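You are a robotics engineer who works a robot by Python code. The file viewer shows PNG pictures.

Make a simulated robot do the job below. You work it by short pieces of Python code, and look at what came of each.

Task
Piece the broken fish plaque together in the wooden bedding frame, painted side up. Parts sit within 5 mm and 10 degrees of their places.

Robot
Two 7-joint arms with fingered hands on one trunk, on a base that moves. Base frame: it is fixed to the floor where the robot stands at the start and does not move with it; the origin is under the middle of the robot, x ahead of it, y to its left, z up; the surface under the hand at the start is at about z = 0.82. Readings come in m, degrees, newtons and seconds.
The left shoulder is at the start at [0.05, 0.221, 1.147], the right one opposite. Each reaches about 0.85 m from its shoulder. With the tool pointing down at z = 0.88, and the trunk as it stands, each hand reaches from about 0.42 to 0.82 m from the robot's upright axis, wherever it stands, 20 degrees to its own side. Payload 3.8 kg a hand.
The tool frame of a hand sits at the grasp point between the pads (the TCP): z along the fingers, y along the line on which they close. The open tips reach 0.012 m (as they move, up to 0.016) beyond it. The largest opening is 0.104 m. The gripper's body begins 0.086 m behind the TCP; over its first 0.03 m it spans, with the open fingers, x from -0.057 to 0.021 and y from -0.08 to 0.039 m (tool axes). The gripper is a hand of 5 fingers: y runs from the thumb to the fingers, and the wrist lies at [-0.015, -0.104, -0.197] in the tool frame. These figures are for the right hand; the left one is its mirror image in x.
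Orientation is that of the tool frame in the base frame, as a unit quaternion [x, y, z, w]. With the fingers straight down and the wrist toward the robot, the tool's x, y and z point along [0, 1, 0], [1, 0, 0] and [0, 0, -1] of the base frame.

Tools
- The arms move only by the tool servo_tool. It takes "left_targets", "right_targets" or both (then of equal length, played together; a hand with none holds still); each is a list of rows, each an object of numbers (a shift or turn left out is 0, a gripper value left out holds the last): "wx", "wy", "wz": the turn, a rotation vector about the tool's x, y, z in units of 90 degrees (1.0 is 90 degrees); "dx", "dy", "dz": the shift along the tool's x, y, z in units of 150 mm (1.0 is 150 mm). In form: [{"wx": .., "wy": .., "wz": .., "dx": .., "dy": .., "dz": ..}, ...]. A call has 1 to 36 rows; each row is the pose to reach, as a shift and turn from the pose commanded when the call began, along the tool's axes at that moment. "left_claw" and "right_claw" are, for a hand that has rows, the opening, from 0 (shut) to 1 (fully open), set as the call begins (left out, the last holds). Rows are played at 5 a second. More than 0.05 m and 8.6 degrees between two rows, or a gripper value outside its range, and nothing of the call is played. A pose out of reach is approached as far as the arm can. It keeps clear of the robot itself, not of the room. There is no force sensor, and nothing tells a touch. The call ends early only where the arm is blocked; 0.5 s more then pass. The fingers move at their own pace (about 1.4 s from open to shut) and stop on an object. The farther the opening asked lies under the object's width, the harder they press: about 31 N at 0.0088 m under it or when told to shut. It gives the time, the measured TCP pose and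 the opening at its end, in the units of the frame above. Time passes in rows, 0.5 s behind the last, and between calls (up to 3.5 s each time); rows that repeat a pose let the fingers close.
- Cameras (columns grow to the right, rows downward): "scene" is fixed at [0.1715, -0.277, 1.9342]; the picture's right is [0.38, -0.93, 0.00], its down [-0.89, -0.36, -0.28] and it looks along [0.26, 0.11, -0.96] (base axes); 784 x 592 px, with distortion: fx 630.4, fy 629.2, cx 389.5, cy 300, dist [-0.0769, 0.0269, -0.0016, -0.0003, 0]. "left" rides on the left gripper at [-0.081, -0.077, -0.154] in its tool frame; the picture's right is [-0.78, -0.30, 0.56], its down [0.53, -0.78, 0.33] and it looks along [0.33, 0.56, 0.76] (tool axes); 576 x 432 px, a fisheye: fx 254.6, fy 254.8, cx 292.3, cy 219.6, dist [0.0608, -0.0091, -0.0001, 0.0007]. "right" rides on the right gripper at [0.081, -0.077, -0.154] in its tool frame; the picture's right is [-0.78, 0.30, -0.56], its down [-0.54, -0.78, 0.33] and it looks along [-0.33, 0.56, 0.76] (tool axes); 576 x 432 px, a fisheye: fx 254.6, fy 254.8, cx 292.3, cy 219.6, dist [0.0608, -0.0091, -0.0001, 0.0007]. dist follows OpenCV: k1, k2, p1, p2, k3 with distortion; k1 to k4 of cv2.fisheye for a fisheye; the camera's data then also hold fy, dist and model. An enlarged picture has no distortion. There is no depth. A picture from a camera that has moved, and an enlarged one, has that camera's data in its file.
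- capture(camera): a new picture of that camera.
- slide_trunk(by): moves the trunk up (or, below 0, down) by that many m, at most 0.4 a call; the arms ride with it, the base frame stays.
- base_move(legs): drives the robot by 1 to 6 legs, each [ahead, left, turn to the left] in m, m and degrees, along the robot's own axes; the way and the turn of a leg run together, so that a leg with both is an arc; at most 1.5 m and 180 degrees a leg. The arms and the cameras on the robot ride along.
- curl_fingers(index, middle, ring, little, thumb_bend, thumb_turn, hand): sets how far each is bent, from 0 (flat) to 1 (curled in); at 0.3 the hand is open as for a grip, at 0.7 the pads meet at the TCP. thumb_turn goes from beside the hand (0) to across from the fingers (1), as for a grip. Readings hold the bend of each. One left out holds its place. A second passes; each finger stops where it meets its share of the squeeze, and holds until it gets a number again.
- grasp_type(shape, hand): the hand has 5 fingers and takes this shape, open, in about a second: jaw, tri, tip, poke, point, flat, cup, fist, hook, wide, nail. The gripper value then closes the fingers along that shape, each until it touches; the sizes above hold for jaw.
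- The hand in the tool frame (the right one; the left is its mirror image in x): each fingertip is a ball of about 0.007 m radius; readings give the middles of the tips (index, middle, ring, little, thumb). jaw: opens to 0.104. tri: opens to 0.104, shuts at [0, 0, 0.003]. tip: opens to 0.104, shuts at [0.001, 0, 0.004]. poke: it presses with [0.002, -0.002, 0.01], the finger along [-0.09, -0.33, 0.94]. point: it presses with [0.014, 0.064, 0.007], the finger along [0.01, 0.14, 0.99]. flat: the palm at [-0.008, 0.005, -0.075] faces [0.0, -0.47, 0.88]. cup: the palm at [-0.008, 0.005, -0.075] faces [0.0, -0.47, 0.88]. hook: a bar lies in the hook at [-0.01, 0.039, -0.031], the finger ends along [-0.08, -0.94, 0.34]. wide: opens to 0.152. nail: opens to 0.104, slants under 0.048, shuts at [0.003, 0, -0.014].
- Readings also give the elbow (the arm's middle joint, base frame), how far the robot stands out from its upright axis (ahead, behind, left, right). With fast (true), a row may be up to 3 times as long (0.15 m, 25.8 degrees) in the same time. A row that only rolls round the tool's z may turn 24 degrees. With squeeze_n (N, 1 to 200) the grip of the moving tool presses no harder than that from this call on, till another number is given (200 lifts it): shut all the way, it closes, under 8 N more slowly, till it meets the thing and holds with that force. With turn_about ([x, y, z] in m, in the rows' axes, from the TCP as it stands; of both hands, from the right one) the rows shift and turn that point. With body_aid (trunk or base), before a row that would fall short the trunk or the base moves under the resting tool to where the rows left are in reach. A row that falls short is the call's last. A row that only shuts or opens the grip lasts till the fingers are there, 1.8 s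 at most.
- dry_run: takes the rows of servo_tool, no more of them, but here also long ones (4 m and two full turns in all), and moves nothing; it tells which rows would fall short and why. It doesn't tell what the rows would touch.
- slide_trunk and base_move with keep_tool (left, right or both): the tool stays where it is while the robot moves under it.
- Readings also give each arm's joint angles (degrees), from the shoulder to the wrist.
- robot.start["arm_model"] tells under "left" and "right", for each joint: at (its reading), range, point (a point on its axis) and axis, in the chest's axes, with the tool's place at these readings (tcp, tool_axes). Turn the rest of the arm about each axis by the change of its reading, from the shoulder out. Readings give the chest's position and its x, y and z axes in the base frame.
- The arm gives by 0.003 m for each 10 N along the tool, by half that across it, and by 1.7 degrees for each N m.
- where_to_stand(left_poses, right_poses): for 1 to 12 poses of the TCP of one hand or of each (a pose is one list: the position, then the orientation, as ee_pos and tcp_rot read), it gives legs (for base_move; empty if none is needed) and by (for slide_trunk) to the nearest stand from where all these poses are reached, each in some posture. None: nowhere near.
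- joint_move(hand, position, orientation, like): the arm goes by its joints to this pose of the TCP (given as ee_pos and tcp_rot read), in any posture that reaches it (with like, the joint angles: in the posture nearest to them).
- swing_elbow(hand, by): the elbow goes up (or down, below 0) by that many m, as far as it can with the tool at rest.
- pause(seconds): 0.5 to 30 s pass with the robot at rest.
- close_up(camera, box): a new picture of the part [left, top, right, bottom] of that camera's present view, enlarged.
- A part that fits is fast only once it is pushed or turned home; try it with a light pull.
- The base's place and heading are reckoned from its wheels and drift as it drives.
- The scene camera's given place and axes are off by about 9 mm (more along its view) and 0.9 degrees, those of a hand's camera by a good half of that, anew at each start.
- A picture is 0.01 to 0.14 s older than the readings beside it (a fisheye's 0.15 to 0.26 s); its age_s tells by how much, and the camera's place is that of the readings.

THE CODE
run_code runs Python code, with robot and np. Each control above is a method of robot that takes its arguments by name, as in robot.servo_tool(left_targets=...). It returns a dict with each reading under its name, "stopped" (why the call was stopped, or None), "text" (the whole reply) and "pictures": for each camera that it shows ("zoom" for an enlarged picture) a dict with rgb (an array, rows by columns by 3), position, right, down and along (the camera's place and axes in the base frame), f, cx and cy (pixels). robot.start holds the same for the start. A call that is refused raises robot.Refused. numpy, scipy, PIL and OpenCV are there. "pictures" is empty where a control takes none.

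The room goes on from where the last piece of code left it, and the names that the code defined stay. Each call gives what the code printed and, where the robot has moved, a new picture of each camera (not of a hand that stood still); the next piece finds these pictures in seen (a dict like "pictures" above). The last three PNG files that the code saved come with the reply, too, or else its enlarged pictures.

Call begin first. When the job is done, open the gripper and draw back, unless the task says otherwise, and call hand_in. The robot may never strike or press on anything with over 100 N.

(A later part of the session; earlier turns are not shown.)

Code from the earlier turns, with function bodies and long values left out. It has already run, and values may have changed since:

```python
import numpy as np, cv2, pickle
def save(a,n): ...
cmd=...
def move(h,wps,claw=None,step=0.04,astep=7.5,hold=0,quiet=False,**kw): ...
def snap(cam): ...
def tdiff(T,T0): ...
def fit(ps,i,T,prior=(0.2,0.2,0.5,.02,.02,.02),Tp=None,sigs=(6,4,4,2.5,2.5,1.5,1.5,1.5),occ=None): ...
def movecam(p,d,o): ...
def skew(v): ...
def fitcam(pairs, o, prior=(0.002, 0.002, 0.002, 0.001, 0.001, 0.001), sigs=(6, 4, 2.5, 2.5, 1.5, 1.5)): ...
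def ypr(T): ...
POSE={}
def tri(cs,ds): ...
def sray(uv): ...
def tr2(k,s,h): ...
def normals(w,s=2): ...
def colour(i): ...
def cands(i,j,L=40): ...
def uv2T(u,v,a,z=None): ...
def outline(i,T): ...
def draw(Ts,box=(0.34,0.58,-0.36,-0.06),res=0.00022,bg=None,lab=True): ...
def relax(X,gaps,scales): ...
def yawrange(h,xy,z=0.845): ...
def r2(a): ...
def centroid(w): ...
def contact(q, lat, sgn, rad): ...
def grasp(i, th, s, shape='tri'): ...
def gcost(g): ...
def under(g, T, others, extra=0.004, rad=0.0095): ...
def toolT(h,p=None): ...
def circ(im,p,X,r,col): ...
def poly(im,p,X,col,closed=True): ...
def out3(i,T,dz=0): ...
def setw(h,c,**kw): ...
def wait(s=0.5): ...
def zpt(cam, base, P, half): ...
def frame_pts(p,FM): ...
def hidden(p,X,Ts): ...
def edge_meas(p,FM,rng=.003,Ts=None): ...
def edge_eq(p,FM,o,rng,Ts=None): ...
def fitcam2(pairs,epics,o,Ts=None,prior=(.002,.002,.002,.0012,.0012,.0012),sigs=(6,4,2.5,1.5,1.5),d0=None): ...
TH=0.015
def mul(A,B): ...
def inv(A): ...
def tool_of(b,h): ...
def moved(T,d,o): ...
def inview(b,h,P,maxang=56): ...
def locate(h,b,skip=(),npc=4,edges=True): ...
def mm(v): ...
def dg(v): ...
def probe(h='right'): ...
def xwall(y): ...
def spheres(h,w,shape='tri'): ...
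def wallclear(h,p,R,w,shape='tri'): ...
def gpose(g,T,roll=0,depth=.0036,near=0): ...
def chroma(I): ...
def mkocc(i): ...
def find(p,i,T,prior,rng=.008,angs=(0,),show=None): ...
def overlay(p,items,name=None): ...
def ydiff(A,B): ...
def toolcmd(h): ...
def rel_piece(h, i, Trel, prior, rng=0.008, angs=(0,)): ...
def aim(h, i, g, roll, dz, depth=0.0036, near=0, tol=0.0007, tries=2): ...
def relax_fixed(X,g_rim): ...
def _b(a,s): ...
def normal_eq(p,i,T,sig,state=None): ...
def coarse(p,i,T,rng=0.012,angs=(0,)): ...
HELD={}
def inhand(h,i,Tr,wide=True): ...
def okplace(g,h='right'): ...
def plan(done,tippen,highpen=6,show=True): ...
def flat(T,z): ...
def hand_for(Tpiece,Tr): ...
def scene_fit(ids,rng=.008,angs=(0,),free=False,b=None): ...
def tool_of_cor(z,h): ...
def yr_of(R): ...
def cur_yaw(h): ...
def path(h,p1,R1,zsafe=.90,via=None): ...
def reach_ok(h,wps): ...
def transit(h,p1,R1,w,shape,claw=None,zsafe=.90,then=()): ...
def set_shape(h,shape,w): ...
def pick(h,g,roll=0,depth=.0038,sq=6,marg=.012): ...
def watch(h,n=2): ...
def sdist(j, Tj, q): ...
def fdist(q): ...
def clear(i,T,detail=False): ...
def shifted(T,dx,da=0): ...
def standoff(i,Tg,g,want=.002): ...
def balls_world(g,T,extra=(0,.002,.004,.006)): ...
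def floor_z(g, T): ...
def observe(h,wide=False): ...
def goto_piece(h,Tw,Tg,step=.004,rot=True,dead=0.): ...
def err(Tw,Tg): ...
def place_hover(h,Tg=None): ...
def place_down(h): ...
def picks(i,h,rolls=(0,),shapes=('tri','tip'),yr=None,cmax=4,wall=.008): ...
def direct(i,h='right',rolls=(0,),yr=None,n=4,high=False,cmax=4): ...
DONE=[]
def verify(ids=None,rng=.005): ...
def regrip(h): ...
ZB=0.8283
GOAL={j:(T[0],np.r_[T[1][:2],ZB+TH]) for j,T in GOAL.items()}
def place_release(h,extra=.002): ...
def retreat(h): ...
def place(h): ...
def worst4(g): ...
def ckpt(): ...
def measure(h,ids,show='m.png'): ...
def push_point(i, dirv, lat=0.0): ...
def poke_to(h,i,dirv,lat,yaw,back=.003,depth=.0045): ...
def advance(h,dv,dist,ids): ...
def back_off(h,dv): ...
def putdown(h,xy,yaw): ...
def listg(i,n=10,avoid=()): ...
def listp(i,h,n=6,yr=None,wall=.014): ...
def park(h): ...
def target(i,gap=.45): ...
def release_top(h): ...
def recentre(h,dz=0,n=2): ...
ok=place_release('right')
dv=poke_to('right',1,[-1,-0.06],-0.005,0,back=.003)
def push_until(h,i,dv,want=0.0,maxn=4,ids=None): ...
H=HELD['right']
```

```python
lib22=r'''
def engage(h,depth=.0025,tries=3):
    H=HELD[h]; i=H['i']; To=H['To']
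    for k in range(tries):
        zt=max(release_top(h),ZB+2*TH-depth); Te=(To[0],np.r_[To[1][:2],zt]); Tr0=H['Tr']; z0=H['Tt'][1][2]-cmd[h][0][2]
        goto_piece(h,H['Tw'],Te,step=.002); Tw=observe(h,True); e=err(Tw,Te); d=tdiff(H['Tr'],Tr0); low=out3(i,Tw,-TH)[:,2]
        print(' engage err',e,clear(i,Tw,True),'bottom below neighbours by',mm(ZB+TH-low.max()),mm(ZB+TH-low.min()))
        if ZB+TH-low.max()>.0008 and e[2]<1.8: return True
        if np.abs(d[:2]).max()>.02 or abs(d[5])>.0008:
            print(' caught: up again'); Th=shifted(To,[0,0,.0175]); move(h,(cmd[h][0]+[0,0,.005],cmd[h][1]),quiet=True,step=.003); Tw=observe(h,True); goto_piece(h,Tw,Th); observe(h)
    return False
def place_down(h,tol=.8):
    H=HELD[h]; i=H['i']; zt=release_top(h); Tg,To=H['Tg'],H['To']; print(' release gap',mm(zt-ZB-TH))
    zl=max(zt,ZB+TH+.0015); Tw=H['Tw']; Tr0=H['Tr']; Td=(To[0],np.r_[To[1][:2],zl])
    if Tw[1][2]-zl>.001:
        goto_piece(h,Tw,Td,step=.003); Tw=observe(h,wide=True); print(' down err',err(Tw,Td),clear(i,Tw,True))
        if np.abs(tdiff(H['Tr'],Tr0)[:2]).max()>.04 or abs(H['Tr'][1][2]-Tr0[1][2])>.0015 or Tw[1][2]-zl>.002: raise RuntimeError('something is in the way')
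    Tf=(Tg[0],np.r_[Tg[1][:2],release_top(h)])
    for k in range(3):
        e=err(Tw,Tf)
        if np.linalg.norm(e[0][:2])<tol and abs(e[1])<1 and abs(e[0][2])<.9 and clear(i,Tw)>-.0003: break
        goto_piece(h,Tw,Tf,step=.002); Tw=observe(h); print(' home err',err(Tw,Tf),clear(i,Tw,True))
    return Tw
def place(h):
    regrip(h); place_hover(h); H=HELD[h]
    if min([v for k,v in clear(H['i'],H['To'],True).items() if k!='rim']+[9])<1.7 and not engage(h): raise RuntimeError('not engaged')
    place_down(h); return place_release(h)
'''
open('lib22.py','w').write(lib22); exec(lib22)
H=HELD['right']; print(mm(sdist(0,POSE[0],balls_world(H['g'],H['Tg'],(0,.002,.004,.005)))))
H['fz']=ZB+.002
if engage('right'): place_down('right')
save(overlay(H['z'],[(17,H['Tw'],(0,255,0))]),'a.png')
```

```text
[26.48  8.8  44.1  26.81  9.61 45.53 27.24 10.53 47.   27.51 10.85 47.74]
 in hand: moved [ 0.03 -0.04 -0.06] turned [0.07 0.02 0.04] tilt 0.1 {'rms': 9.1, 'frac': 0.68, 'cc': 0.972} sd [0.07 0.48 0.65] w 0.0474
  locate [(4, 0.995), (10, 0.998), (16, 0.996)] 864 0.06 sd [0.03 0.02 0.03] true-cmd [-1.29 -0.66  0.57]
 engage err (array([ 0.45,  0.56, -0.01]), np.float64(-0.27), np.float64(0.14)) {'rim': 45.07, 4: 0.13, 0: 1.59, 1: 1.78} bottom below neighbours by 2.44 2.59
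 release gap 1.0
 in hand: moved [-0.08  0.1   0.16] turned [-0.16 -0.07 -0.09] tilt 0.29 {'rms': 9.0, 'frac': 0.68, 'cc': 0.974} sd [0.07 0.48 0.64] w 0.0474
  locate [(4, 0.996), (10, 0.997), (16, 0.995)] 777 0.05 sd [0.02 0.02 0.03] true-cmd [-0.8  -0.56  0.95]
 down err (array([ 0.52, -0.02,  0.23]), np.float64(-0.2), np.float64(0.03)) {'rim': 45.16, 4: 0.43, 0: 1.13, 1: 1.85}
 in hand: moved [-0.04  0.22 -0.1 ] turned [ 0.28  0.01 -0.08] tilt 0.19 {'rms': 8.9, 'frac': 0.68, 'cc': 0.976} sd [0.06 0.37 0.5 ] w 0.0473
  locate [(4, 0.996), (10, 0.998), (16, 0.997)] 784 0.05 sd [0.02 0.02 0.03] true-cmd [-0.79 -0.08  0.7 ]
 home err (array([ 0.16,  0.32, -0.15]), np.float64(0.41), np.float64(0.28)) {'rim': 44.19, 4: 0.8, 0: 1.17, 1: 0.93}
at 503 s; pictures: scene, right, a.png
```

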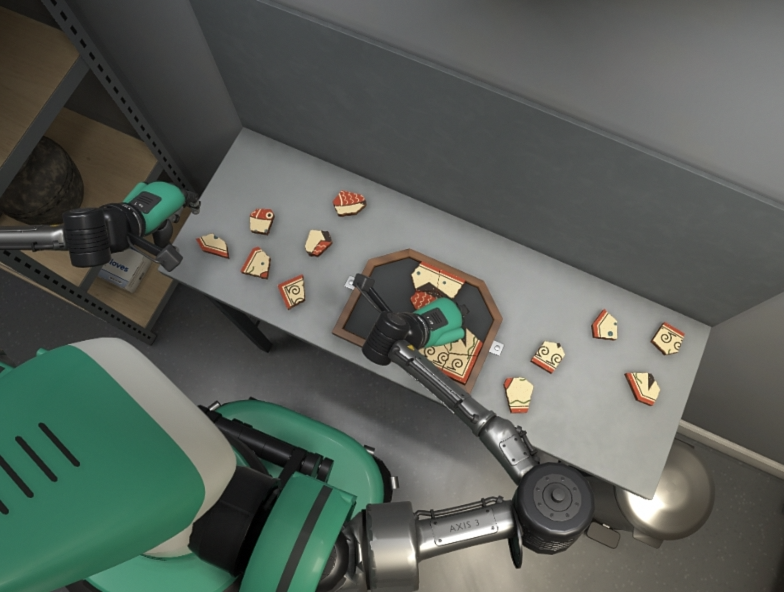

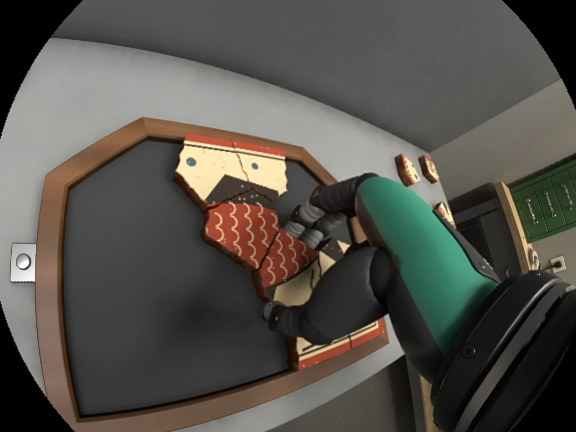

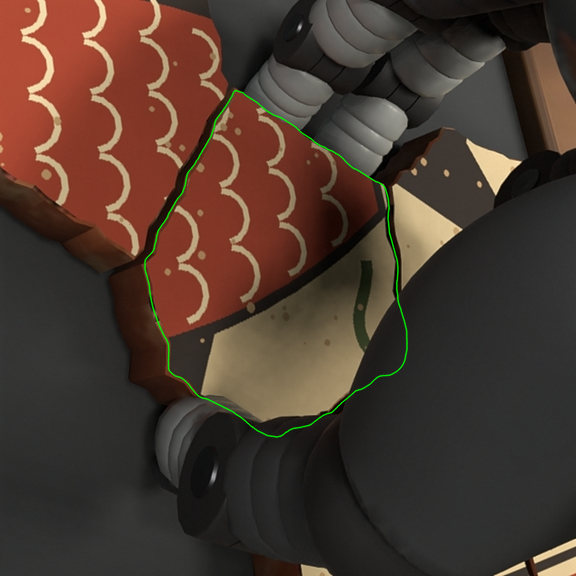

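```python
ok=place_release('right'); ckpt(); assert ok
opts=direct(14,n=4)
pick('right',opts[0][0],sq=6,depth=.0034); _=verify()
regrip('right'); place_hover('right'); place_down('right')
H=HELD['right']; save(overlay(H['z'],[(14,H['Tw'],(0,255,0))]),'a.png')
```

```text
grip now th 88.4 s -0.14 [1, 3, 9] w 52.88 open to 56.35
 opened to 0.0582 of 0.0529
 released: off target (array([-0.05,  0.53,  0.86]), np.float64(0.53), np.float64(0.55)) {'rms': 8.6, 'frac': 0.67, 'cc': 0.972} {'rim': 43.96, 4: 0.75, 0: 1.24, 1: 0.72}
   14 tri th 312 s 1 c 0.3 [-2, 6, 1] w 44 roll 0 pick -48 place 88 wall 112 hit [6, 11]
   14 tip th 308 s -1 c 0.4 [-3, -3] w 44 roll 0 pick -52 place 84 wall 119 hit [6]
   14 tip th 324 s -4 c 1.7 [0, 12] w 45 roll 0 pick -36 place 100 wall 116 hit [6]
   14 tri th 132 s 2 c 0.7 [-1, 0, 5] w 44 roll 0 pick 132 place -92 wall 17 hit [6]
pick 14 tri yaw -48 roll 0 wall 112.05
 aim dz 0.02 err [-1.58 -3.51 -1.17] yaw err 0.35 {'rms': 6.1, 'frac': 0.79, 'cc': 0.995}
 aim dz 0.02 err [-0.3  -1.09  0.17] yaw err 0.35 {'rms': 5.9, 'frac': 0.78, 'cc': 0.996}
 aim dz 0 err [-1.71  1.02 -0.31] yaw err 0.32 {'rms': 7.8, 'frac': 0.69, 'cc': 0.991}
 aim dz 0 err [ 0.67  0.59 -0.08] yaw err 0.34 {'rms': 8.1, 'frac': 0.66, 'cc': 0.99}
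 in hand: moved [-0.79 -1.8  -0.48] turned [ 0.5  -0.36  0.83] tilt 0.62 {'rms': 8.7, 'frac': 0.64, 'cc': 0.985} sd [0.1  0.5  0.74] w 0.0399
  scene 16 moved [0. 0.] 0.0 off goal [ 0.15 -0.49] -0.1 0.999 0.98
  scene 10 moved [0. 0.] 0.0 off goal [0.59 0.87] 0.03 0.999 0.99
  scene 4 moved [ 0. -0.] -0.0 off goal [-0.2   0.12] -0.26 0.998 0.97
  scene 0 moved [ 0. -0.] 0.0 off goal [0.3  0.08] -0.39 0.997 0.91
  scene 3 moved [ 0.01 -0.02] 0.01 off goal [ 0.03 -0.57] 0.29 0.999 0.91
  scene 1 moved [-0.02  0.02] 0.02 off goal [ 0.11 -0.23] -0.27 0.999 0.93
  scene 17 moved [ 0.15 -0.68] 0.28 off goal [ 0.1  -0.15] 0.81 0.998 0.98
 grip now th -47.2 s 1.81 [-1, 8, 2] w 43.44 open to 47.13
target [0.02 0.08 0.  ] 0.1 {'rim': 0.48, 0: 0.43} standoff [0.35 0.35] {'rim': 0.48, 0: 0.51} fingers over rim 835.4
 in hand: moved [0.06 0.05 0.2 ] turned [-0.1   0.68  0.06] tilt 0.69 {'rms': 7.9, 'frac': 0.68, 'cc': 0.97} sd [0.38 0.29 0.69] w 0.0397
  locate [(0, 0.415), (17, 0.271), (3, 0.786)] 535 0.03 sd [0.11 0.09 0.24] true-cmd [1.34 0.89 0.81]
 hover err (array([1.27, 0.94, 0.61]), np.float64(-0.22), np.float64(0.77)) {'rim': 0.16, 0: 1.06}
 release gap 5.34
 in hand: moved [ 0.05 -0.03 -0.11] turned [ 0.05  0.14 -0.07] tilt 0.06 {'rms': 8.3, 'frac': 0.69, 'cc': 0.965} sd [0.4  0.3  0.71] w 0.0397
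  locate [(0, 0.991), (17, 0.993), (3, 0.985)] 515 0.07 sd [0.03 0.04 0.06] true-cmd [2.04 1.2  0.45]
 down err (array([ 0.68,  0.28, -0.28]), np.float64(0.36), np.float64(0.3)) {'rim': 0.26, 0: 0.9}
 in hand: moved [ 0.01 -0.01 -0.02] turned [-0.02 -0.03  0.02] tilt 0.28 {'rms': 8.4, 'frac': 0.68, 'cc': 0.963} sd [0.3  0.22 0.52] w 0.0397
  locate [(0, 0.991), (17, 0.995), (3, 0.996)] 522 0.08 sd [0.02 0.04 0.06] true-cmd [1.81 0.83 0.65]
 home err (array([-0.25, -0.36,  0.2 ]), np.float64(-0.16), np.float64(0.27)) {'rim': 0.12, 0: 0.42}
at 530 s; pictures: scene, right, put.png, pick.png, a.png
```

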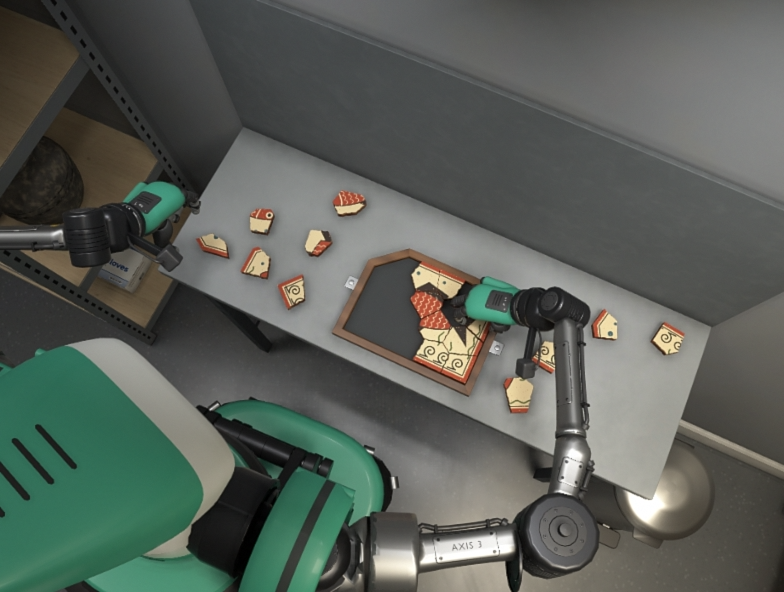

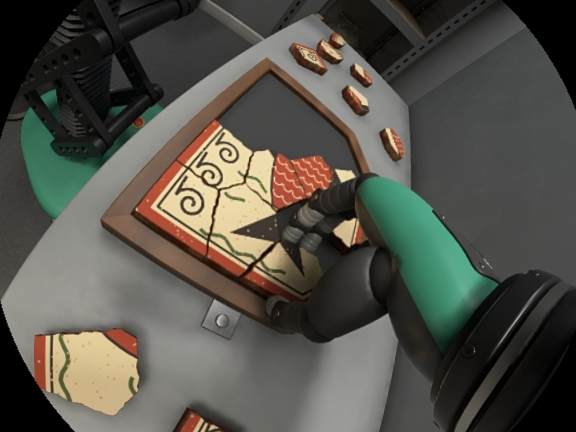

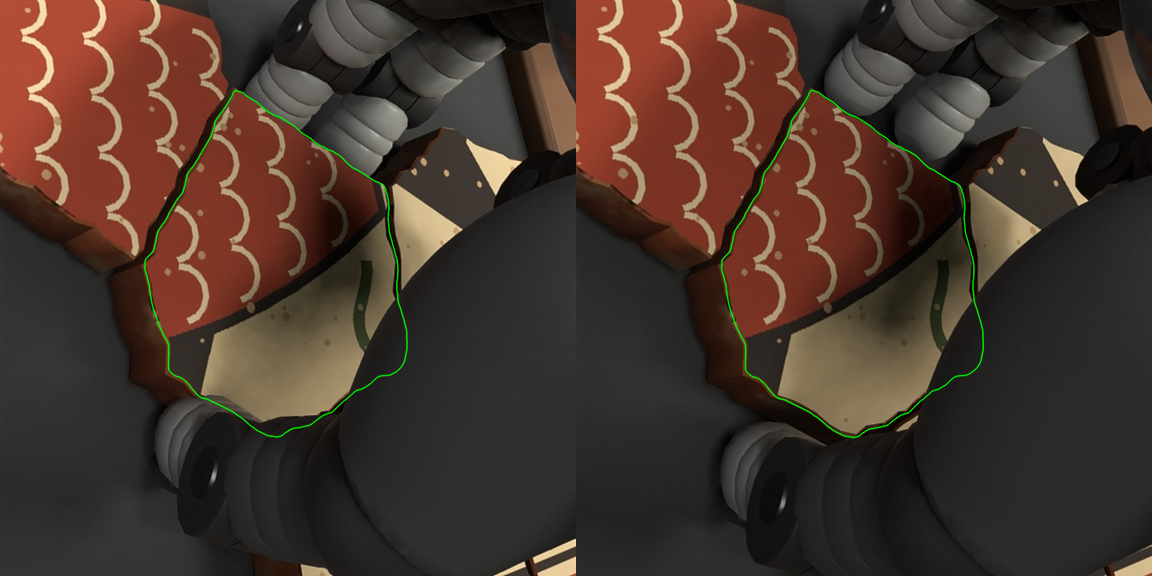

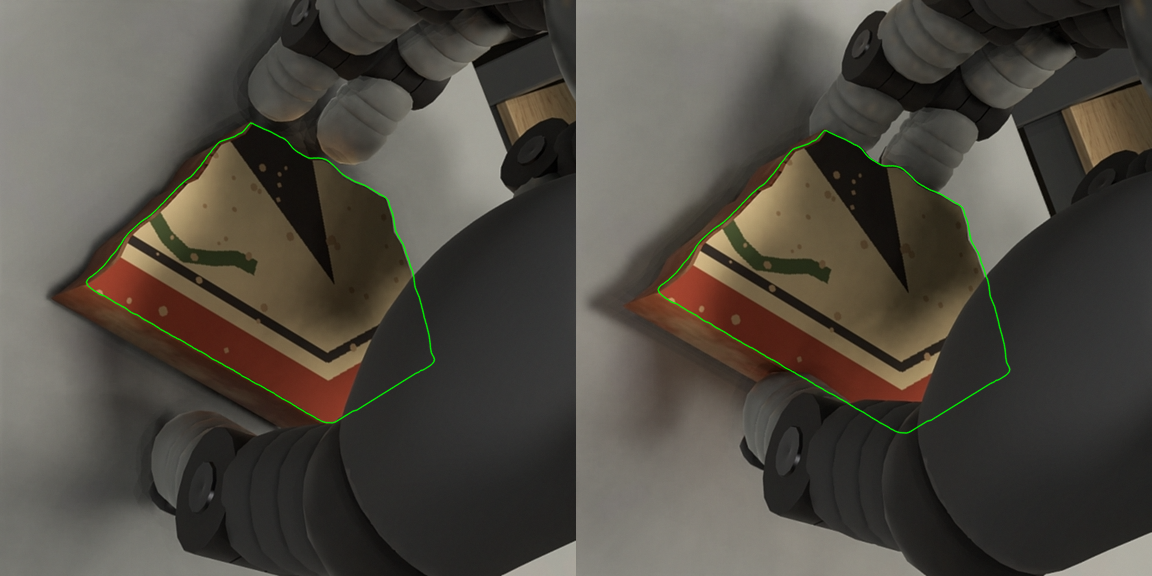

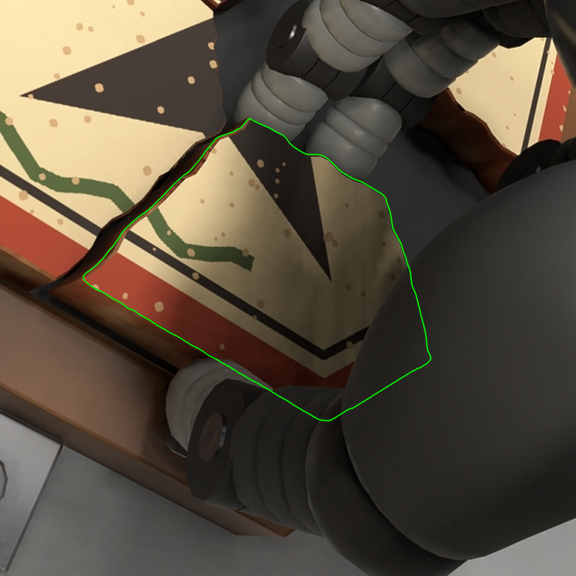

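```python
ok=place_release('right'); ckpt(); assert ok
opts=direct(11,n=4,rolls=(0,-10,-15,-20)); listp(11,'right',5); listg(11,5,DONE)
park('right'); _=verify([0,14,17,10])
for j in (14,): print(j,clear(j,POSE[j],True))
print(clear(11,GOAL[11],True),clear(6,GOAL[6],True))
```

```text
grip now th -47.2 s 1.63 [2, 6, 0] w 43.46 open to 47.1
 opened to 0.0491 of 0.0435
 released: off target (array([-0.27, -0.34,  0.35]), np.float64(-0.38), np.float64(0.39)) {'rms': 7.9, 'frac': 0.73, 'cc': 0.97} {'rim': 0.1, 0: 0.41}
   11 tip th 104 s 2 c 0.5 [7, 3] w 44 roll -10 pick 104 place -13 wall 16 hit [6]
   11 tip th 88 s -5 c 2.9 [-11, -12] w 41 roll -10 pick 88 place -29 wall 39 hit [6]
   11 tri th 88 s 0 c 3.4 [20, -18, -24] w 43 roll 0 pick 88 place -29 wall 8 hit [6]
   11 tip th 120 s 3 c 3.0 [-5, -5] w 44 roll -20 pick 120 place 3 wall 17 hit [6]
   right 11 tip th 288 s -2 c 0.7 [-3, -4] w4 15 w 44 roll 0 yaw -72 wall 14 hit [6]
   right 11 tip th 104 s 2 c 0.5 [7, 3] w4 9 w 44 roll -10 yaw 104 wall 16 hit [6]
   right 11 tri th 292 s -1 c 0.8 [0, -3, -1] w4 1 w 43 roll 0 yaw -68 wall 20 hit [6, 14]
   right 11 tip th 328 s -2 c 1.3 [-3, 0] w4 21 w 51 roll 0 yaw -32 wall 39 hit [6, 10, 14]
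   right 11 tip th 64 s 2 c 1.6 [6, 1] w4 23 w 50 roll 0 yaw 64 wall 23 hit [6, 10]
   tip th 104 s 2 c 0.5 [7, 3] w4 9 w 44 place yaw -13 hit [6]
   tip th 288 s -2 c 0.7 [-3, -4] w4 15 w 44 place yaw 171 hit [6]
   tri th 112 s 5 c 1.3 [2, -6, 7] w4 12 w 43 place yaw -5 hit [6]
   tri th 284 s -8 c 2.1 [6, 3, -9] w4 12 w 43 place yaw 167 hit [6]
   tri th 92 s 2 c 2.5 [21, -16, -21] w4 15 w 43 place yaw -25 hit [6]
  scene 0 moved [-0.  0.] -0.0 off goal [0.3  0.08] -0.39 0.998 0.93
  scene 14 moved [0.38 0.29] -0.03 off goal [0.14 0.03] -0.31 0.999 0.98
  scene 17 moved [ 0. -0.] -0.0 off goal [ 0.1  -0.16] 0.8 0.998 0.98
  scene 10 moved [-0. -0.] -0.0 off goal [0.59 0.87] 0.03 0.999 0.99
14 {'rim': 0.23, 0: 0.55}
{'rim': 0.01, 10: 1.41, 14: 0.78} {'rim': 33.97, 10: 2.12, 4: 1.56, 0: 1.37, 17: 1.11, 14: 1.03}
at 537 s; pictures: scene, right, put.png
```

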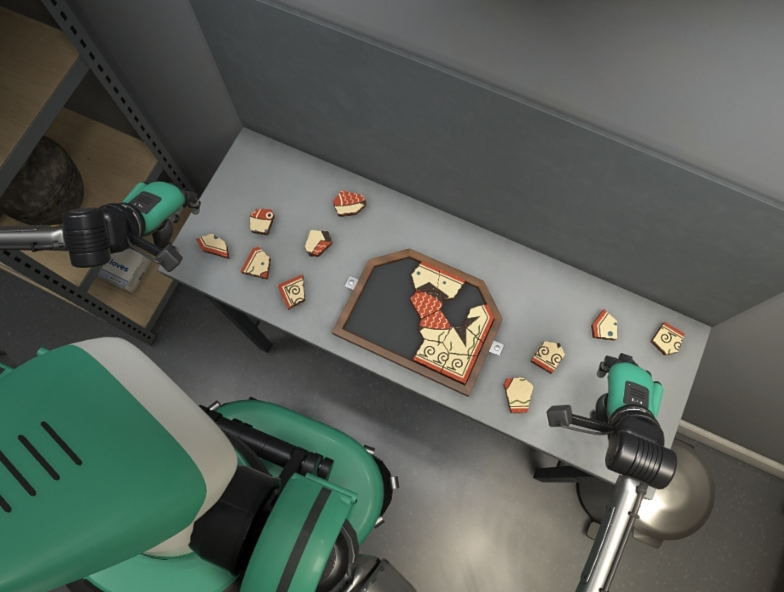

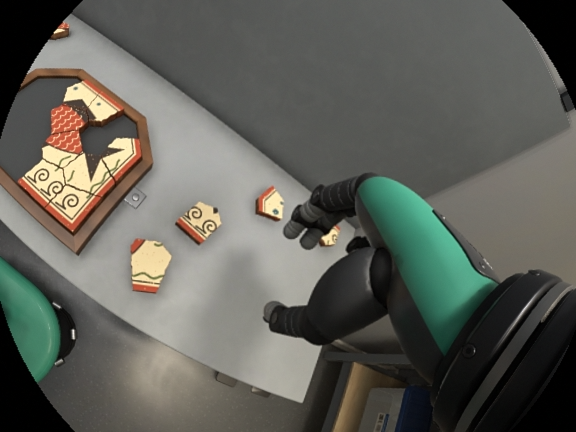

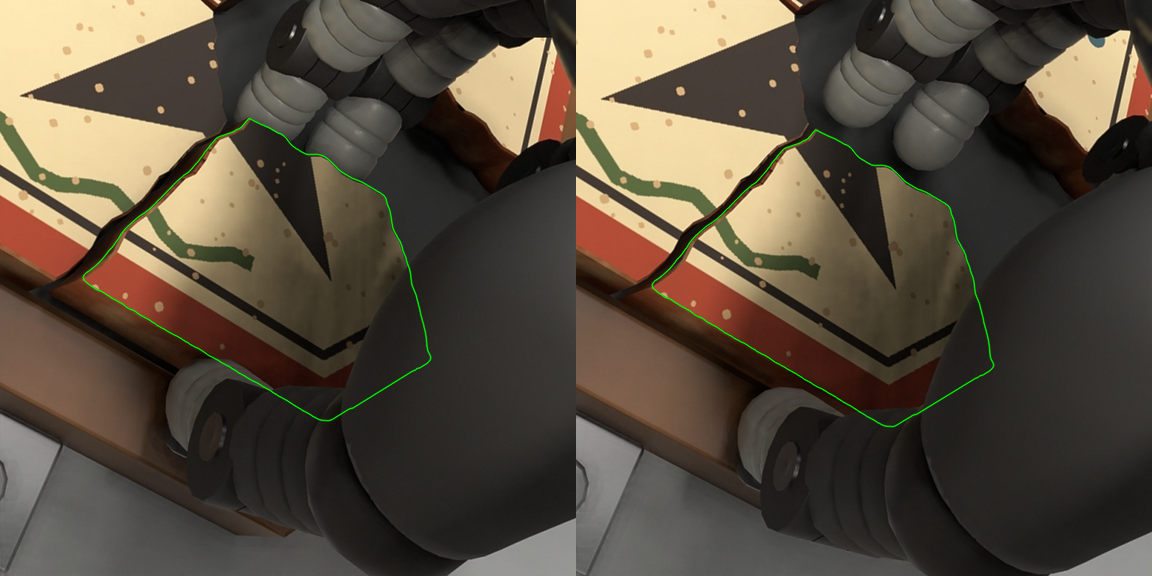

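```python
pick('right',grasp(11,292,-0.001,'tri'),sq=6)
putdown('right',[0.44,-0.55],-10)
pick('right',grasp(11,104,0.002,'tip'),sq=5,depth=.0034)
regrip('right'); place_hover('right')
H=HELD['right']; save(overlay(H['z'],[(11,H['Tw'],(0,255,0))]),'a.png')
```

```text
pick 11 tri yaw -68 roll 0 wall 20.45
 aim dz 0.02 err [-0.75  1.45 -1.51] yaw err 0.26 {'rms': 8.9, 'frac': 0.78, 'cc': 0.989}
 aim dz 0.02 err [ 0.9  -0.12  0.64] yaw err 0.22 {'rms': 9.1, 'frac': 0.75, 'cc': 0.99}
 aim dz 0 err [ 0.98 -1.59  1.22] yaw err 0.22 {'rms': 8.9, 'frac': 0.79, 'cc': 0.986}
 aim dz 0 err [-0.49  0.07  0.1 ] yaw err 0.23 {'rms': 9.6, 'frac': 0.78, 'cc': 0.987}
 in hand: moved [ 0.6  -1.66  0.18] turned [ 0.07 -1.23 -1.14] tilt 1.23 {'rms': 11.2, 'frac': 0.74, 'cc': 0.981} sd [0.43 0.74 1.25] w 0.038
 grip now th -69.1 s -1.51 [-8, 1, -2] w 43.42 open to 46.75
 in hand: moved [0.21 0.16 0.41] turned [-0.4  -0.43  0.69] tilt 0.57 {'rms': 9.1, 'frac': 0.73, 'cc': 0.985} sd [0.45 0.54 1.06] w 0.0371
  locate [(13, 0.998), (12, 0.999)] 0 None sd [0.03 0.03 0.14] true-cmd [-1.45  0.05 -1.6 ]
 grip now th -68.4 s -1.71 [-8, 1, -2] w 43.42 open to 46.42
  seen 11 moved [-0.33  1.02] 1.27 off goal [ -82.1  -266.78] 108.52 0.993 
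pick 11 tip yaw 95 roll 0 wall 119.4
 aim dz 0.02 err [ 1.57  1.23 -0.23] yaw err -0.06 {'rms': 4.7, 'frac': 0.79, 'cc': 0.994}
 aim dz 0.02 err [-1.03  0.85 -0.05] yaw err -0.06 {'rms': 5.0, 'frac': 0.78, 'cc': 0.993}
 aim dz 0 err [0.26 0.31 0.67] yaw err -0.14 {'rms': 6.8, 'frac': 0.73, 'cc': 0.972}
 in hand: moved [ 0.02 -1.02  1.  ] turned [0.44 0.8  0.29] tilt 0.91 {'rms': 7.9, 'frac': 0.72, 'cc': 0.965} sd [0.39 0.46 0.85] w 0.0386
 grip now th 104.3 s 1.95 [7, 2] w 43.71 open to 45.78
target [-0.31  0.33  0.  ] 0.03 {'rim': 0.46, 10: 1.1, 14: 0.67} standoff [-0.13  0.48] {'rim': 0.89, 10: 0.68, 14: 0.79} fingers over rim 835.4
 in hand: moved [ 0.06 -0.16  0.32] turned [0.05 1.33 1.04] tilt 1.33 {'rms': 4.0, 'frac': 0.74, 'cc': 0.994} sd [0.18 0.29 0.47] w 0.0386
  locate [(10, 0.996), (4, 0.997), (16, 0.998)] 208 0.03 sd [0.05 0.03 0.06] true-cmd [1.72 0.04 0.49]
 hover err (array([1.58, 0.12, 0.16]), np.float64(-0.77), np.float64(1.61)) {'rim': -0.55, 10: 0.28, 14: 2.02}
 in hand: moved [ 0.02 -0.02 -0.07] turned [ 0.05  0.06 -0.01] tilt 0.27 {'rms': 4.1, 'frac': 0.73, 'cc': 0.994} sd [0.16 0.26 0.4 ] w 0.0386
  locate [(10, 0.995), (4, 0.997), (16, 0.997)] 211 0.03 sd [0.05 0.03 0.06] true-cmd [ 1.32 -0.27  0.09]
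 hover err (array([-0.42, -0.31, -0.33]), np.float64(-0.24), np.float64(0.18)) {'rim': 0.97, 10: 1.02, 14: 0.27}
 in hand: moved [ 0.01 -0.02 -0.03] turned [0.02 0.01 0.02] tilt 0.34 {'rms': 4.0, 'frac': 0.73, 'cc': 0.994} sd [0.16 0.26 0.4 ] w 0.0386
  locate [(10, 0.995), (4, 0.997), (16, 0.997)] 213 0.03 sd [0.05 0.03 0.06] true-cmd [ 0.49 -0.76  0.44]
 hover err (array([-0.85, -0.49,  0.4 ]), np.float64(0.21), np.float64(0.36)) {'rim': 1.15, 10: 1.34, 14: -0.25}
 hover not settled
at 585 s; pictures: scene, right, m.png, pick.png, a.png
```

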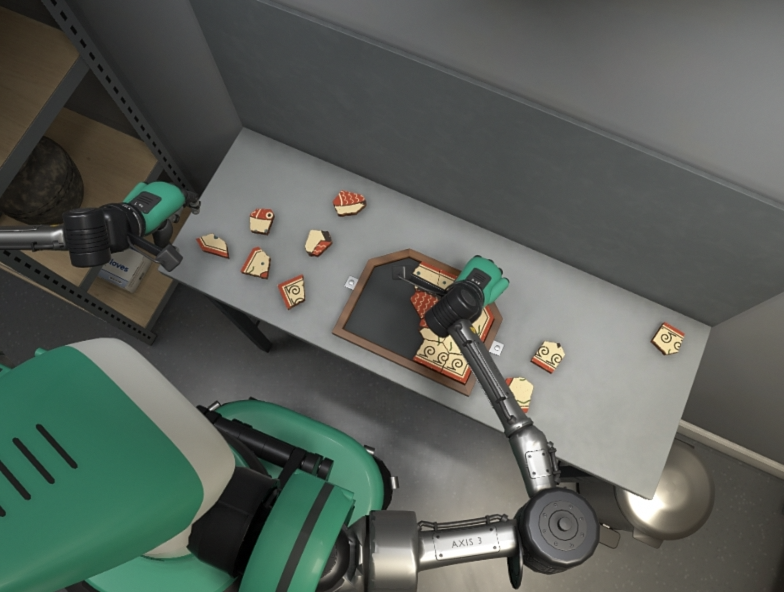

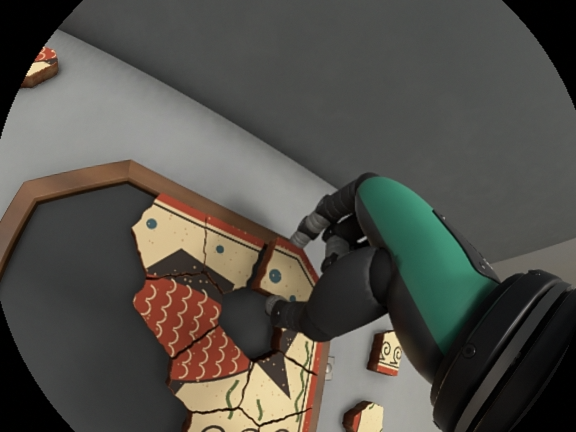

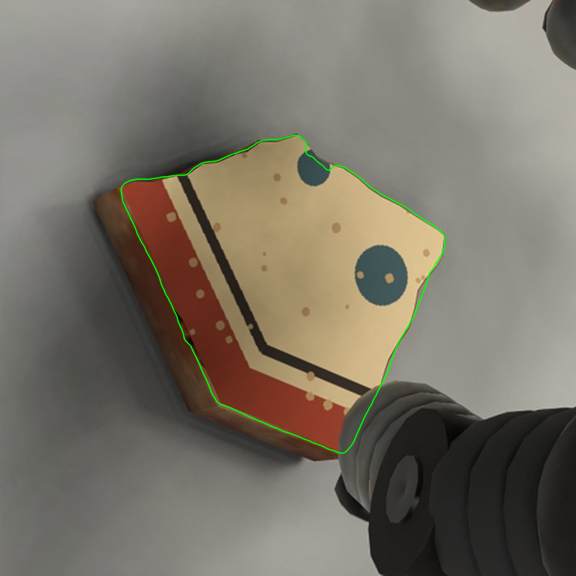

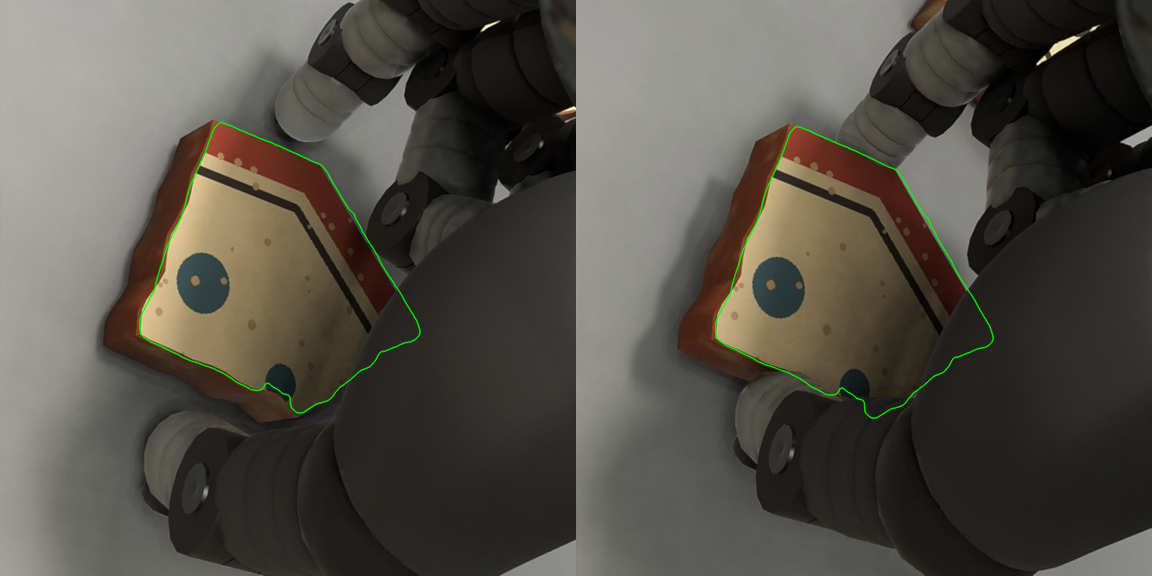

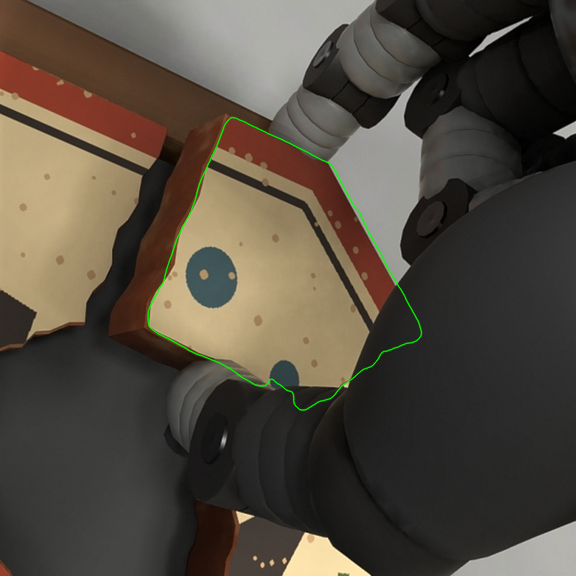

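```python
lib23=r'''
def nclear(i,T): return min([v for k,v in clear(i,T,True).items() if k!='rim']+[9])/1e3
def wide_entry(i,Tg,want=.002):
    best=(min(nclear(i,Tg),want),np.zeros(2))
    for r in (.0005,.001,.0015,.002,.003,.004):
        for a in range(0,360,15):
            d=r*np.array([np.cos(np.radians(a)),np.sin(np.radians(a))]); c=min(nclear(i,shifted(Tg,d)),want)-r*.08
            if c>best[0]: best=(c,d)
    print(' entry',mm(best[1]),clear(i,shifted(Tg,best[1]),True)); return shifted(Tg,best[1])
def enter(h):
    H=HELD[h]; To=H['To']; Te=wide_entry(H['i'],H['Tg']); H['To']=Te
    goto_piece(h,H['Tw'],shifted(Te,[0,0,.0175])); Tw=observe(h); print(' entry err',err(Tw,shifted(Te,[0,0,.0175])),clear(H['i'],Tw,True))
    ok=engage(h,.003); H['To']=To
    if ok:
        Tb=(To[0],np.r_[To[1][:2],max(release_top(h),ZB+2*TH-.005)]); goto_piece(h,H['Tw'],Tb,step=.002); Tw=observe(h); print(' back err',err(Tw,Tb),clear(H['i'],Tw,True))
    return ok
'''
open('lib23.py','w').write(lib23); exec(lib23)
if enter('right'): place_down('right')
save(overlay(H['z'],[(11,H['Tw'],(0,255,0))]),'a.png')
```

```text
entry [ 3.46 -2.  ] {'rim': -3.42, 10: 2.45, 14: 1.7}
 in hand: moved [ 0.01 -0.01 -0.01] turned [-0.    0.05  0.01] tilt 0.71 {'rms': 4.1, 'frac': 0.73, 'cc': 0.994} sd [0.17 0.27 0.4 ] w 0.0386
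  locate [(10, 0.996), (4, 0.997), (16, 0.998)] 201 0.03 sd [0.05 0.03 0.06] true-cmd [ 0.52 -0.38  0.38]
 entry err (array([ 0.89,  0.89, -0.47]), np.float64(-0.29), np.float64(0.74)) {'rim': -3.43, 10: 1.21, 14: 2.99}
 in hand: moved [ 0.   -0.   -0.01] turned [ 0.03  0.04 -0.  ] tilt 0.09 {'rms': 4.1, 'frac': 0.74, 'cc': 0.994} sd [0.19 0.31 0.47] w 0.0386
  locate [(10, 0.996), (4, 0.997), (16, 0.998)] 206 0.03 sd [0.05 0.03 0.06] true-cmd [ 0.48 -0.04  0.46]
 engage err (array([-0.05,  0.36,  0.09]), np.float64(-0.3), np.float64(0.25)) {'rim': -3.13, 10: 2.02, 14: 1.95} bottom below neighbours by 2.8 3.05
 in hand: moved [-0.03  0.03  0.06] turned [-0.03  0.01  0.01] tilt 0.32 {'rms': 4.2, 'frac': 0.75, 'cc': 0.992} sd [0.16 0.26 0.4 ] w 0.0386
  locate [(10, 0.995), (4, 0.996), (16, 0.998)] 226 0.02 sd [0.04 0.03 0.05] true-cmd [0.88 0.1  0.35]
 back err (array([ 0.42,  0.08, -0.14]), np.float64(0.21), np.float64(0.37)) {'rim': 0.65, 10: 0.53, 14: 1.21}
 release gap 3.91
 in hand: moved [-0. -0.  0.] turned [-0.01  0.05  0.01] tilt 0.39 {'rms': 4.1, 'frac': 0.76, 'cc': 0.993} sd [0.19 0.31 0.47] w 0.0386
  locate [(10, 0.996), (4, 0.997), (16, 0.998)] 217 0.03 sd [0.04 0.03 0.05] true-cmd [ 0.9  -0.29  0.46]
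 down err (array([ 0.03, -0.4 ,  0.09]), np.float64(0.21), np.float64(0.31)) {'rim': 0.59, 10: 1.08, 14: 0.63}
at 590 s; pictures: scene, right, a.png
```

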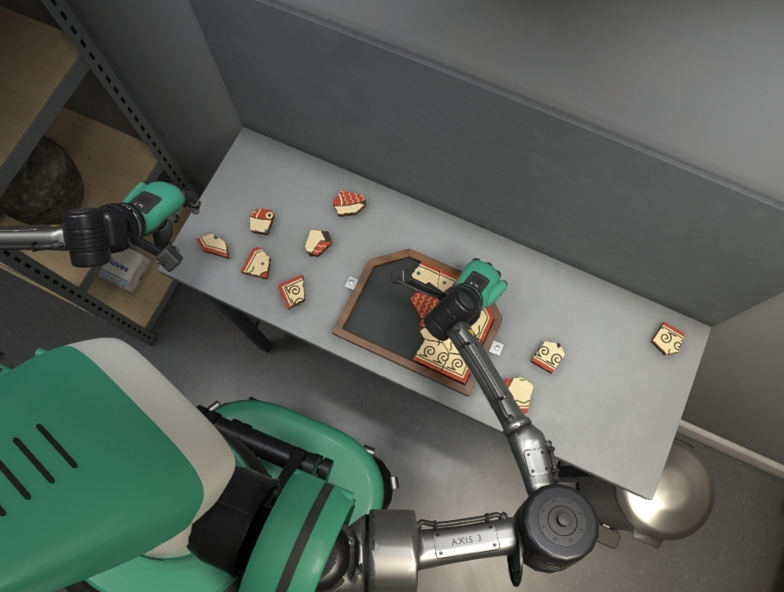

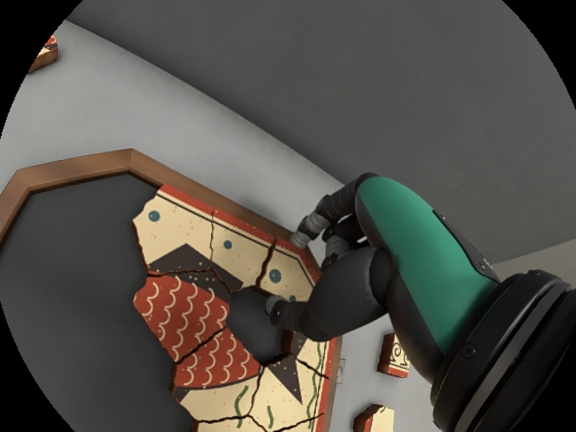

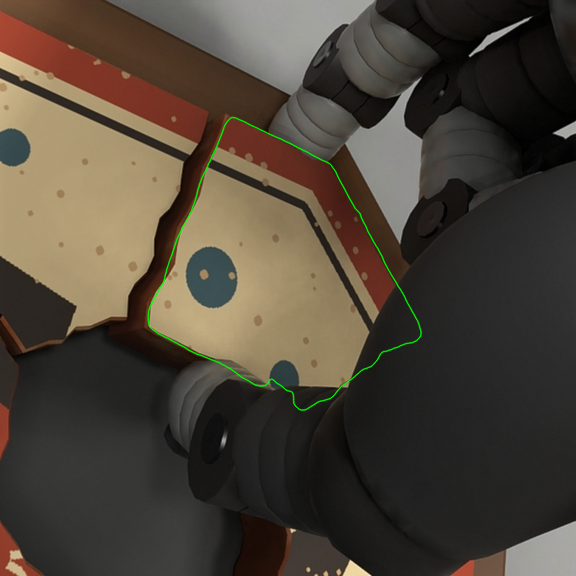

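```python
ok=place_release('right'); ckpt(); assert ok
park('right'); _=verify([11,14,10,0,17,4])
print(clear(11,POSE[11],True)); print(clear(6,GOAL[6],True))
opts=direct(6,n=6,high=True); listg(6,8)
save(zpt('scene',snap('scene'),[0.49,-0.26,.84],.08)['rgb'],'a.png')
```

```text
grip now th 105.4 s 1.83 [6, 2] w 43.68 open to 46.11
 opened to 0.0478 of 0.0437
 released: off target (array([-0.01, -0.01, -0.04]), np.float64(-2.13), np.float64(0.19)) {'rms': 3.8, 'frac': 0.8, 'cc': 0.995} {'rim': 0.45, 10: 0.81, 14: -0.23}
  scene 11 moved [0.01 0.03] 0.05 off goal [-0.31  0.34] -2.05 0.999 0.98
  scene 14 moved [-0.  0.] 0.0 off goal [0.13 0.03] -0.3 0.999 0.97
  scene 10 moved [0. 0.] -0.0 off goal [0.59 0.87] 0.03 0.999 0.99
  scene 0 moved [0. 0.] 0.0 off goal [0.3  0.08] -0.39 0.998 0.93
  scene 17 moved [ 0. -0.] 0.0 off goal [ 0.1  -0.16] 0.8 0.998 0.98
  scene 4 moved [-0.  0.] 0.0 off goal [-0.2   0.12] -0.26 0.998 0.97
{'rim': 0.46, 10: 0.8, 14: -0.21}
{'rim': 33.97, 10: 2.12, 4: 1.56, 0: 1.37, 17: 1.11, 14: 1.03, 11: 0.3}
   6 tip th 132 s 4 c 0.6 [-1, -3] w 52 roll 0 pick 132 place 27 wall 21 hit [0, 10, 11, 17]
   6 tip th 20 s 0 c 0.9 [-8, 2] w 48 roll 0 pick 20 place -85 wall 103 hit [4, 14, 17]
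   6 tri th 20 s 3 c 1.3 [3, -1, 10] w 49 roll 0 pick 20 place -85 wall 104 hit [4, 11, 14]
   6 tri th 104 s -5 c 1.9 [-3, -6, -1] w 46 roll 0 pick 104 place -1 wall 52 hit [0, 10, 11, 17]
   6 tip th 60 s -3 c 1.8 [1, -4] w 45 roll 0 pick 60 place -45 wall 91 hit [11, 14, 17]
   6 tip th 36 s 5 c 2.0 [-6, -4] w 51 roll 0 pick 36 place -69 wall 99 hit [4, 11, 14, 17]
   tip th 316 s -4 c 0.6 [-5, 5] w4 7 w 52 place yaw -149 hit [0, 10]
   tip th 132 s 4 c 0.6 [-1, -3] w4 11 w 52 place yaw 27 hit [0, 10, 11, 17]
   tip th 16 s 2 c 0.8 [-5, 9] w4 13 w 48 place yaw -89 hit [4, 14]
   tip th 196 s 0 c 0.9 [-6, -11] w4 12 w 48 place yaw 91 hit [4, 14, 17]
   tri th 320 s -1 c 1.2 [4, -8, 10] w4 12 w 52 place yaw -145 hit [0, 10, 14, 17]
   tri th 16 s 4 c 1.2 [1, -2, -10] w4 9 w 48 place yaw -89 hit [4, 11, 14]
   tip th 240 s 3 c 1.4 [4, -1] w4 21 w 45 place yaw 135 hit [11, 14, 17]
   tri th 240 s 3 c 1.7 [-1, 5, -1] w4 21 w 46 place yaw 135 hit [11, 14, 17]
at 597 s; pictures: scene, right, put.png, a.png
```

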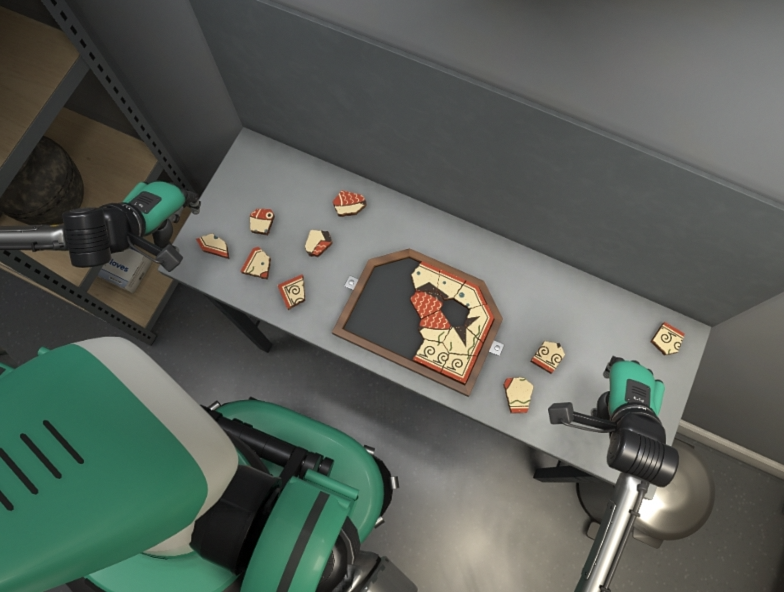

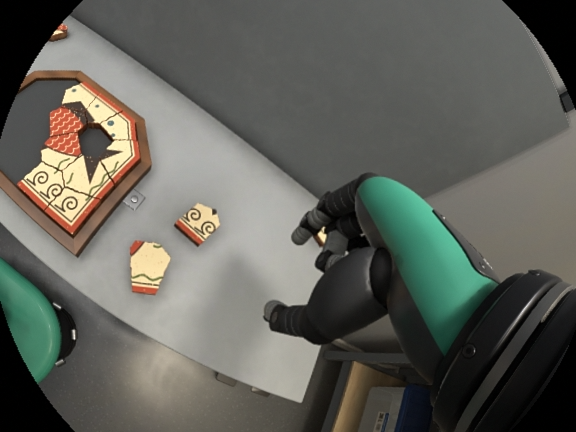

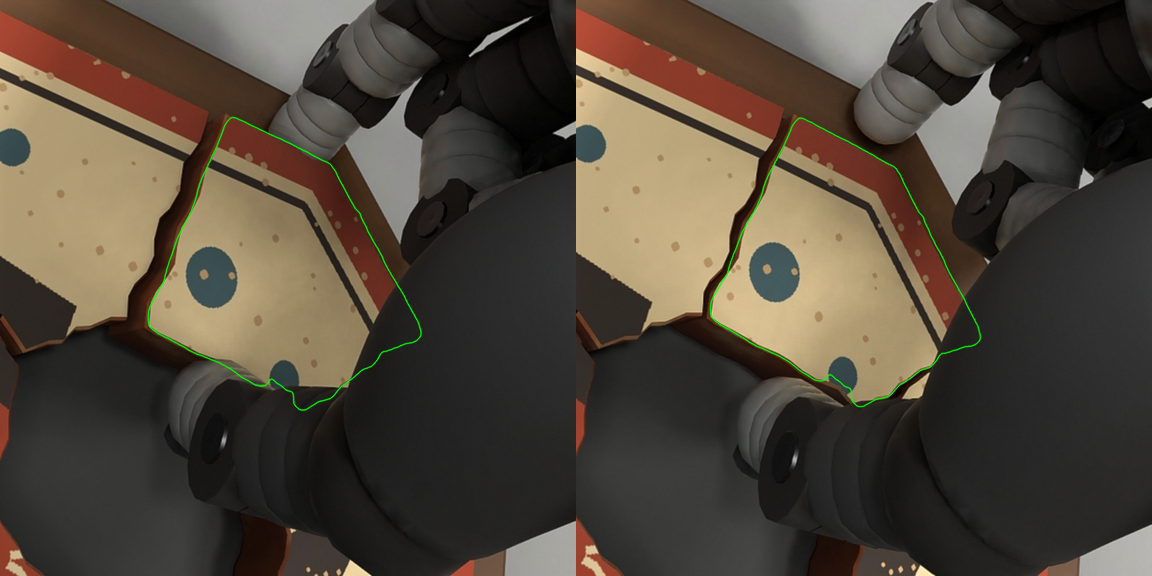

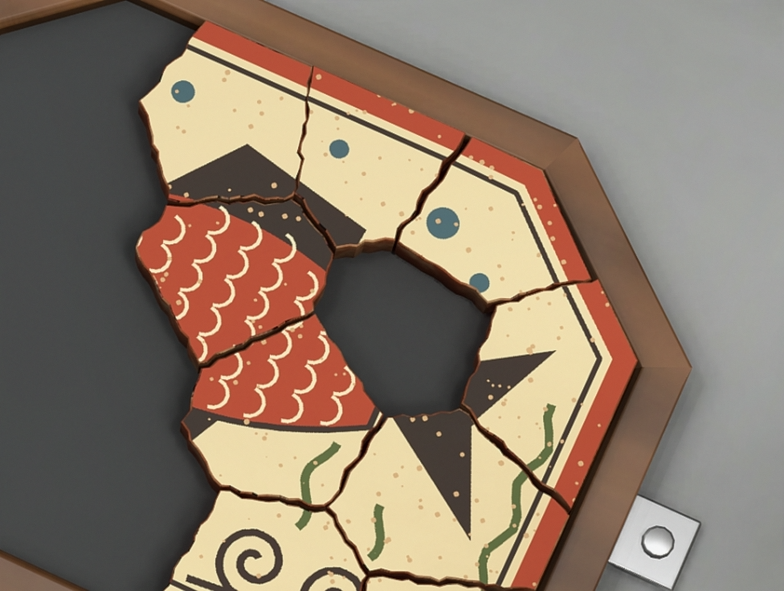

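```python
dv=poke_to('right',11,[1,-0.2],-0.003,70,back=.003)
advance('right',dv,.003,[11])
for k in range(4):
    if clear(6,GOAL[6],True).get(11,9)>1.3: break
    advance('right',dv,.001,[11])
print(clear(6,GOAL[6],True))
```

```text
push 11 normal off by -20.2
 tips [[0.0024, 0.0017, 0.0035], [-0.0091, -0.0043, -0.0468], [-0.0249, -0.0072, -0.0554], [-0.0369, -0.0094, -0.0612], [0.0058, -0.0035, -0.0417]]
  NOT SEEN 11 moved [0. 0.] 0.0 off goal [-0.31  0.34] -2.05 0 {'rim': 0.46, 10: 0.8, 14: -0.21}
 true-cmd [1.84 1.48 1.57]
  NOT SEEN 11 moved [0. 0.] 0.0 off goal [-0.31  0.34] -2.05 0 {'rim': 0.46, 10: 0.8, 14: -0.21}
  NOT SEEN 11 moved [0. 0.] 0.0 off goal [-0.31  0.34] -2.05 0 {'rim': 0.46, 10: 0.8, 14: -0.21}
  NOT SEEN 11 moved [0. 0.] 0.0 off goal [-0.31  0.34] -2.05 0 {'rim': 0.46, 10: 0.8, 14: -0.21}
  NOT SEEN 11 moved [0. 0.] 0.0 off goal [-0.31  0.34] -2.05 0 {'rim': 0.46, 10: 0.8, 14: -0.21}
  NOT SEEN 11 moved [0. 0.] 0.0 off goal [-0.31  0.34] -2.05 0 {'rim': 0.46, 10: 0.8, 14: -0.21}
{'rim': 33.97, 10: 2.12, 4: 1.56, 0: 1.37, 17: 1.11, 14: 1.03, 11: 0.3}
at 611 s; pictures: scene, right, m.png
```

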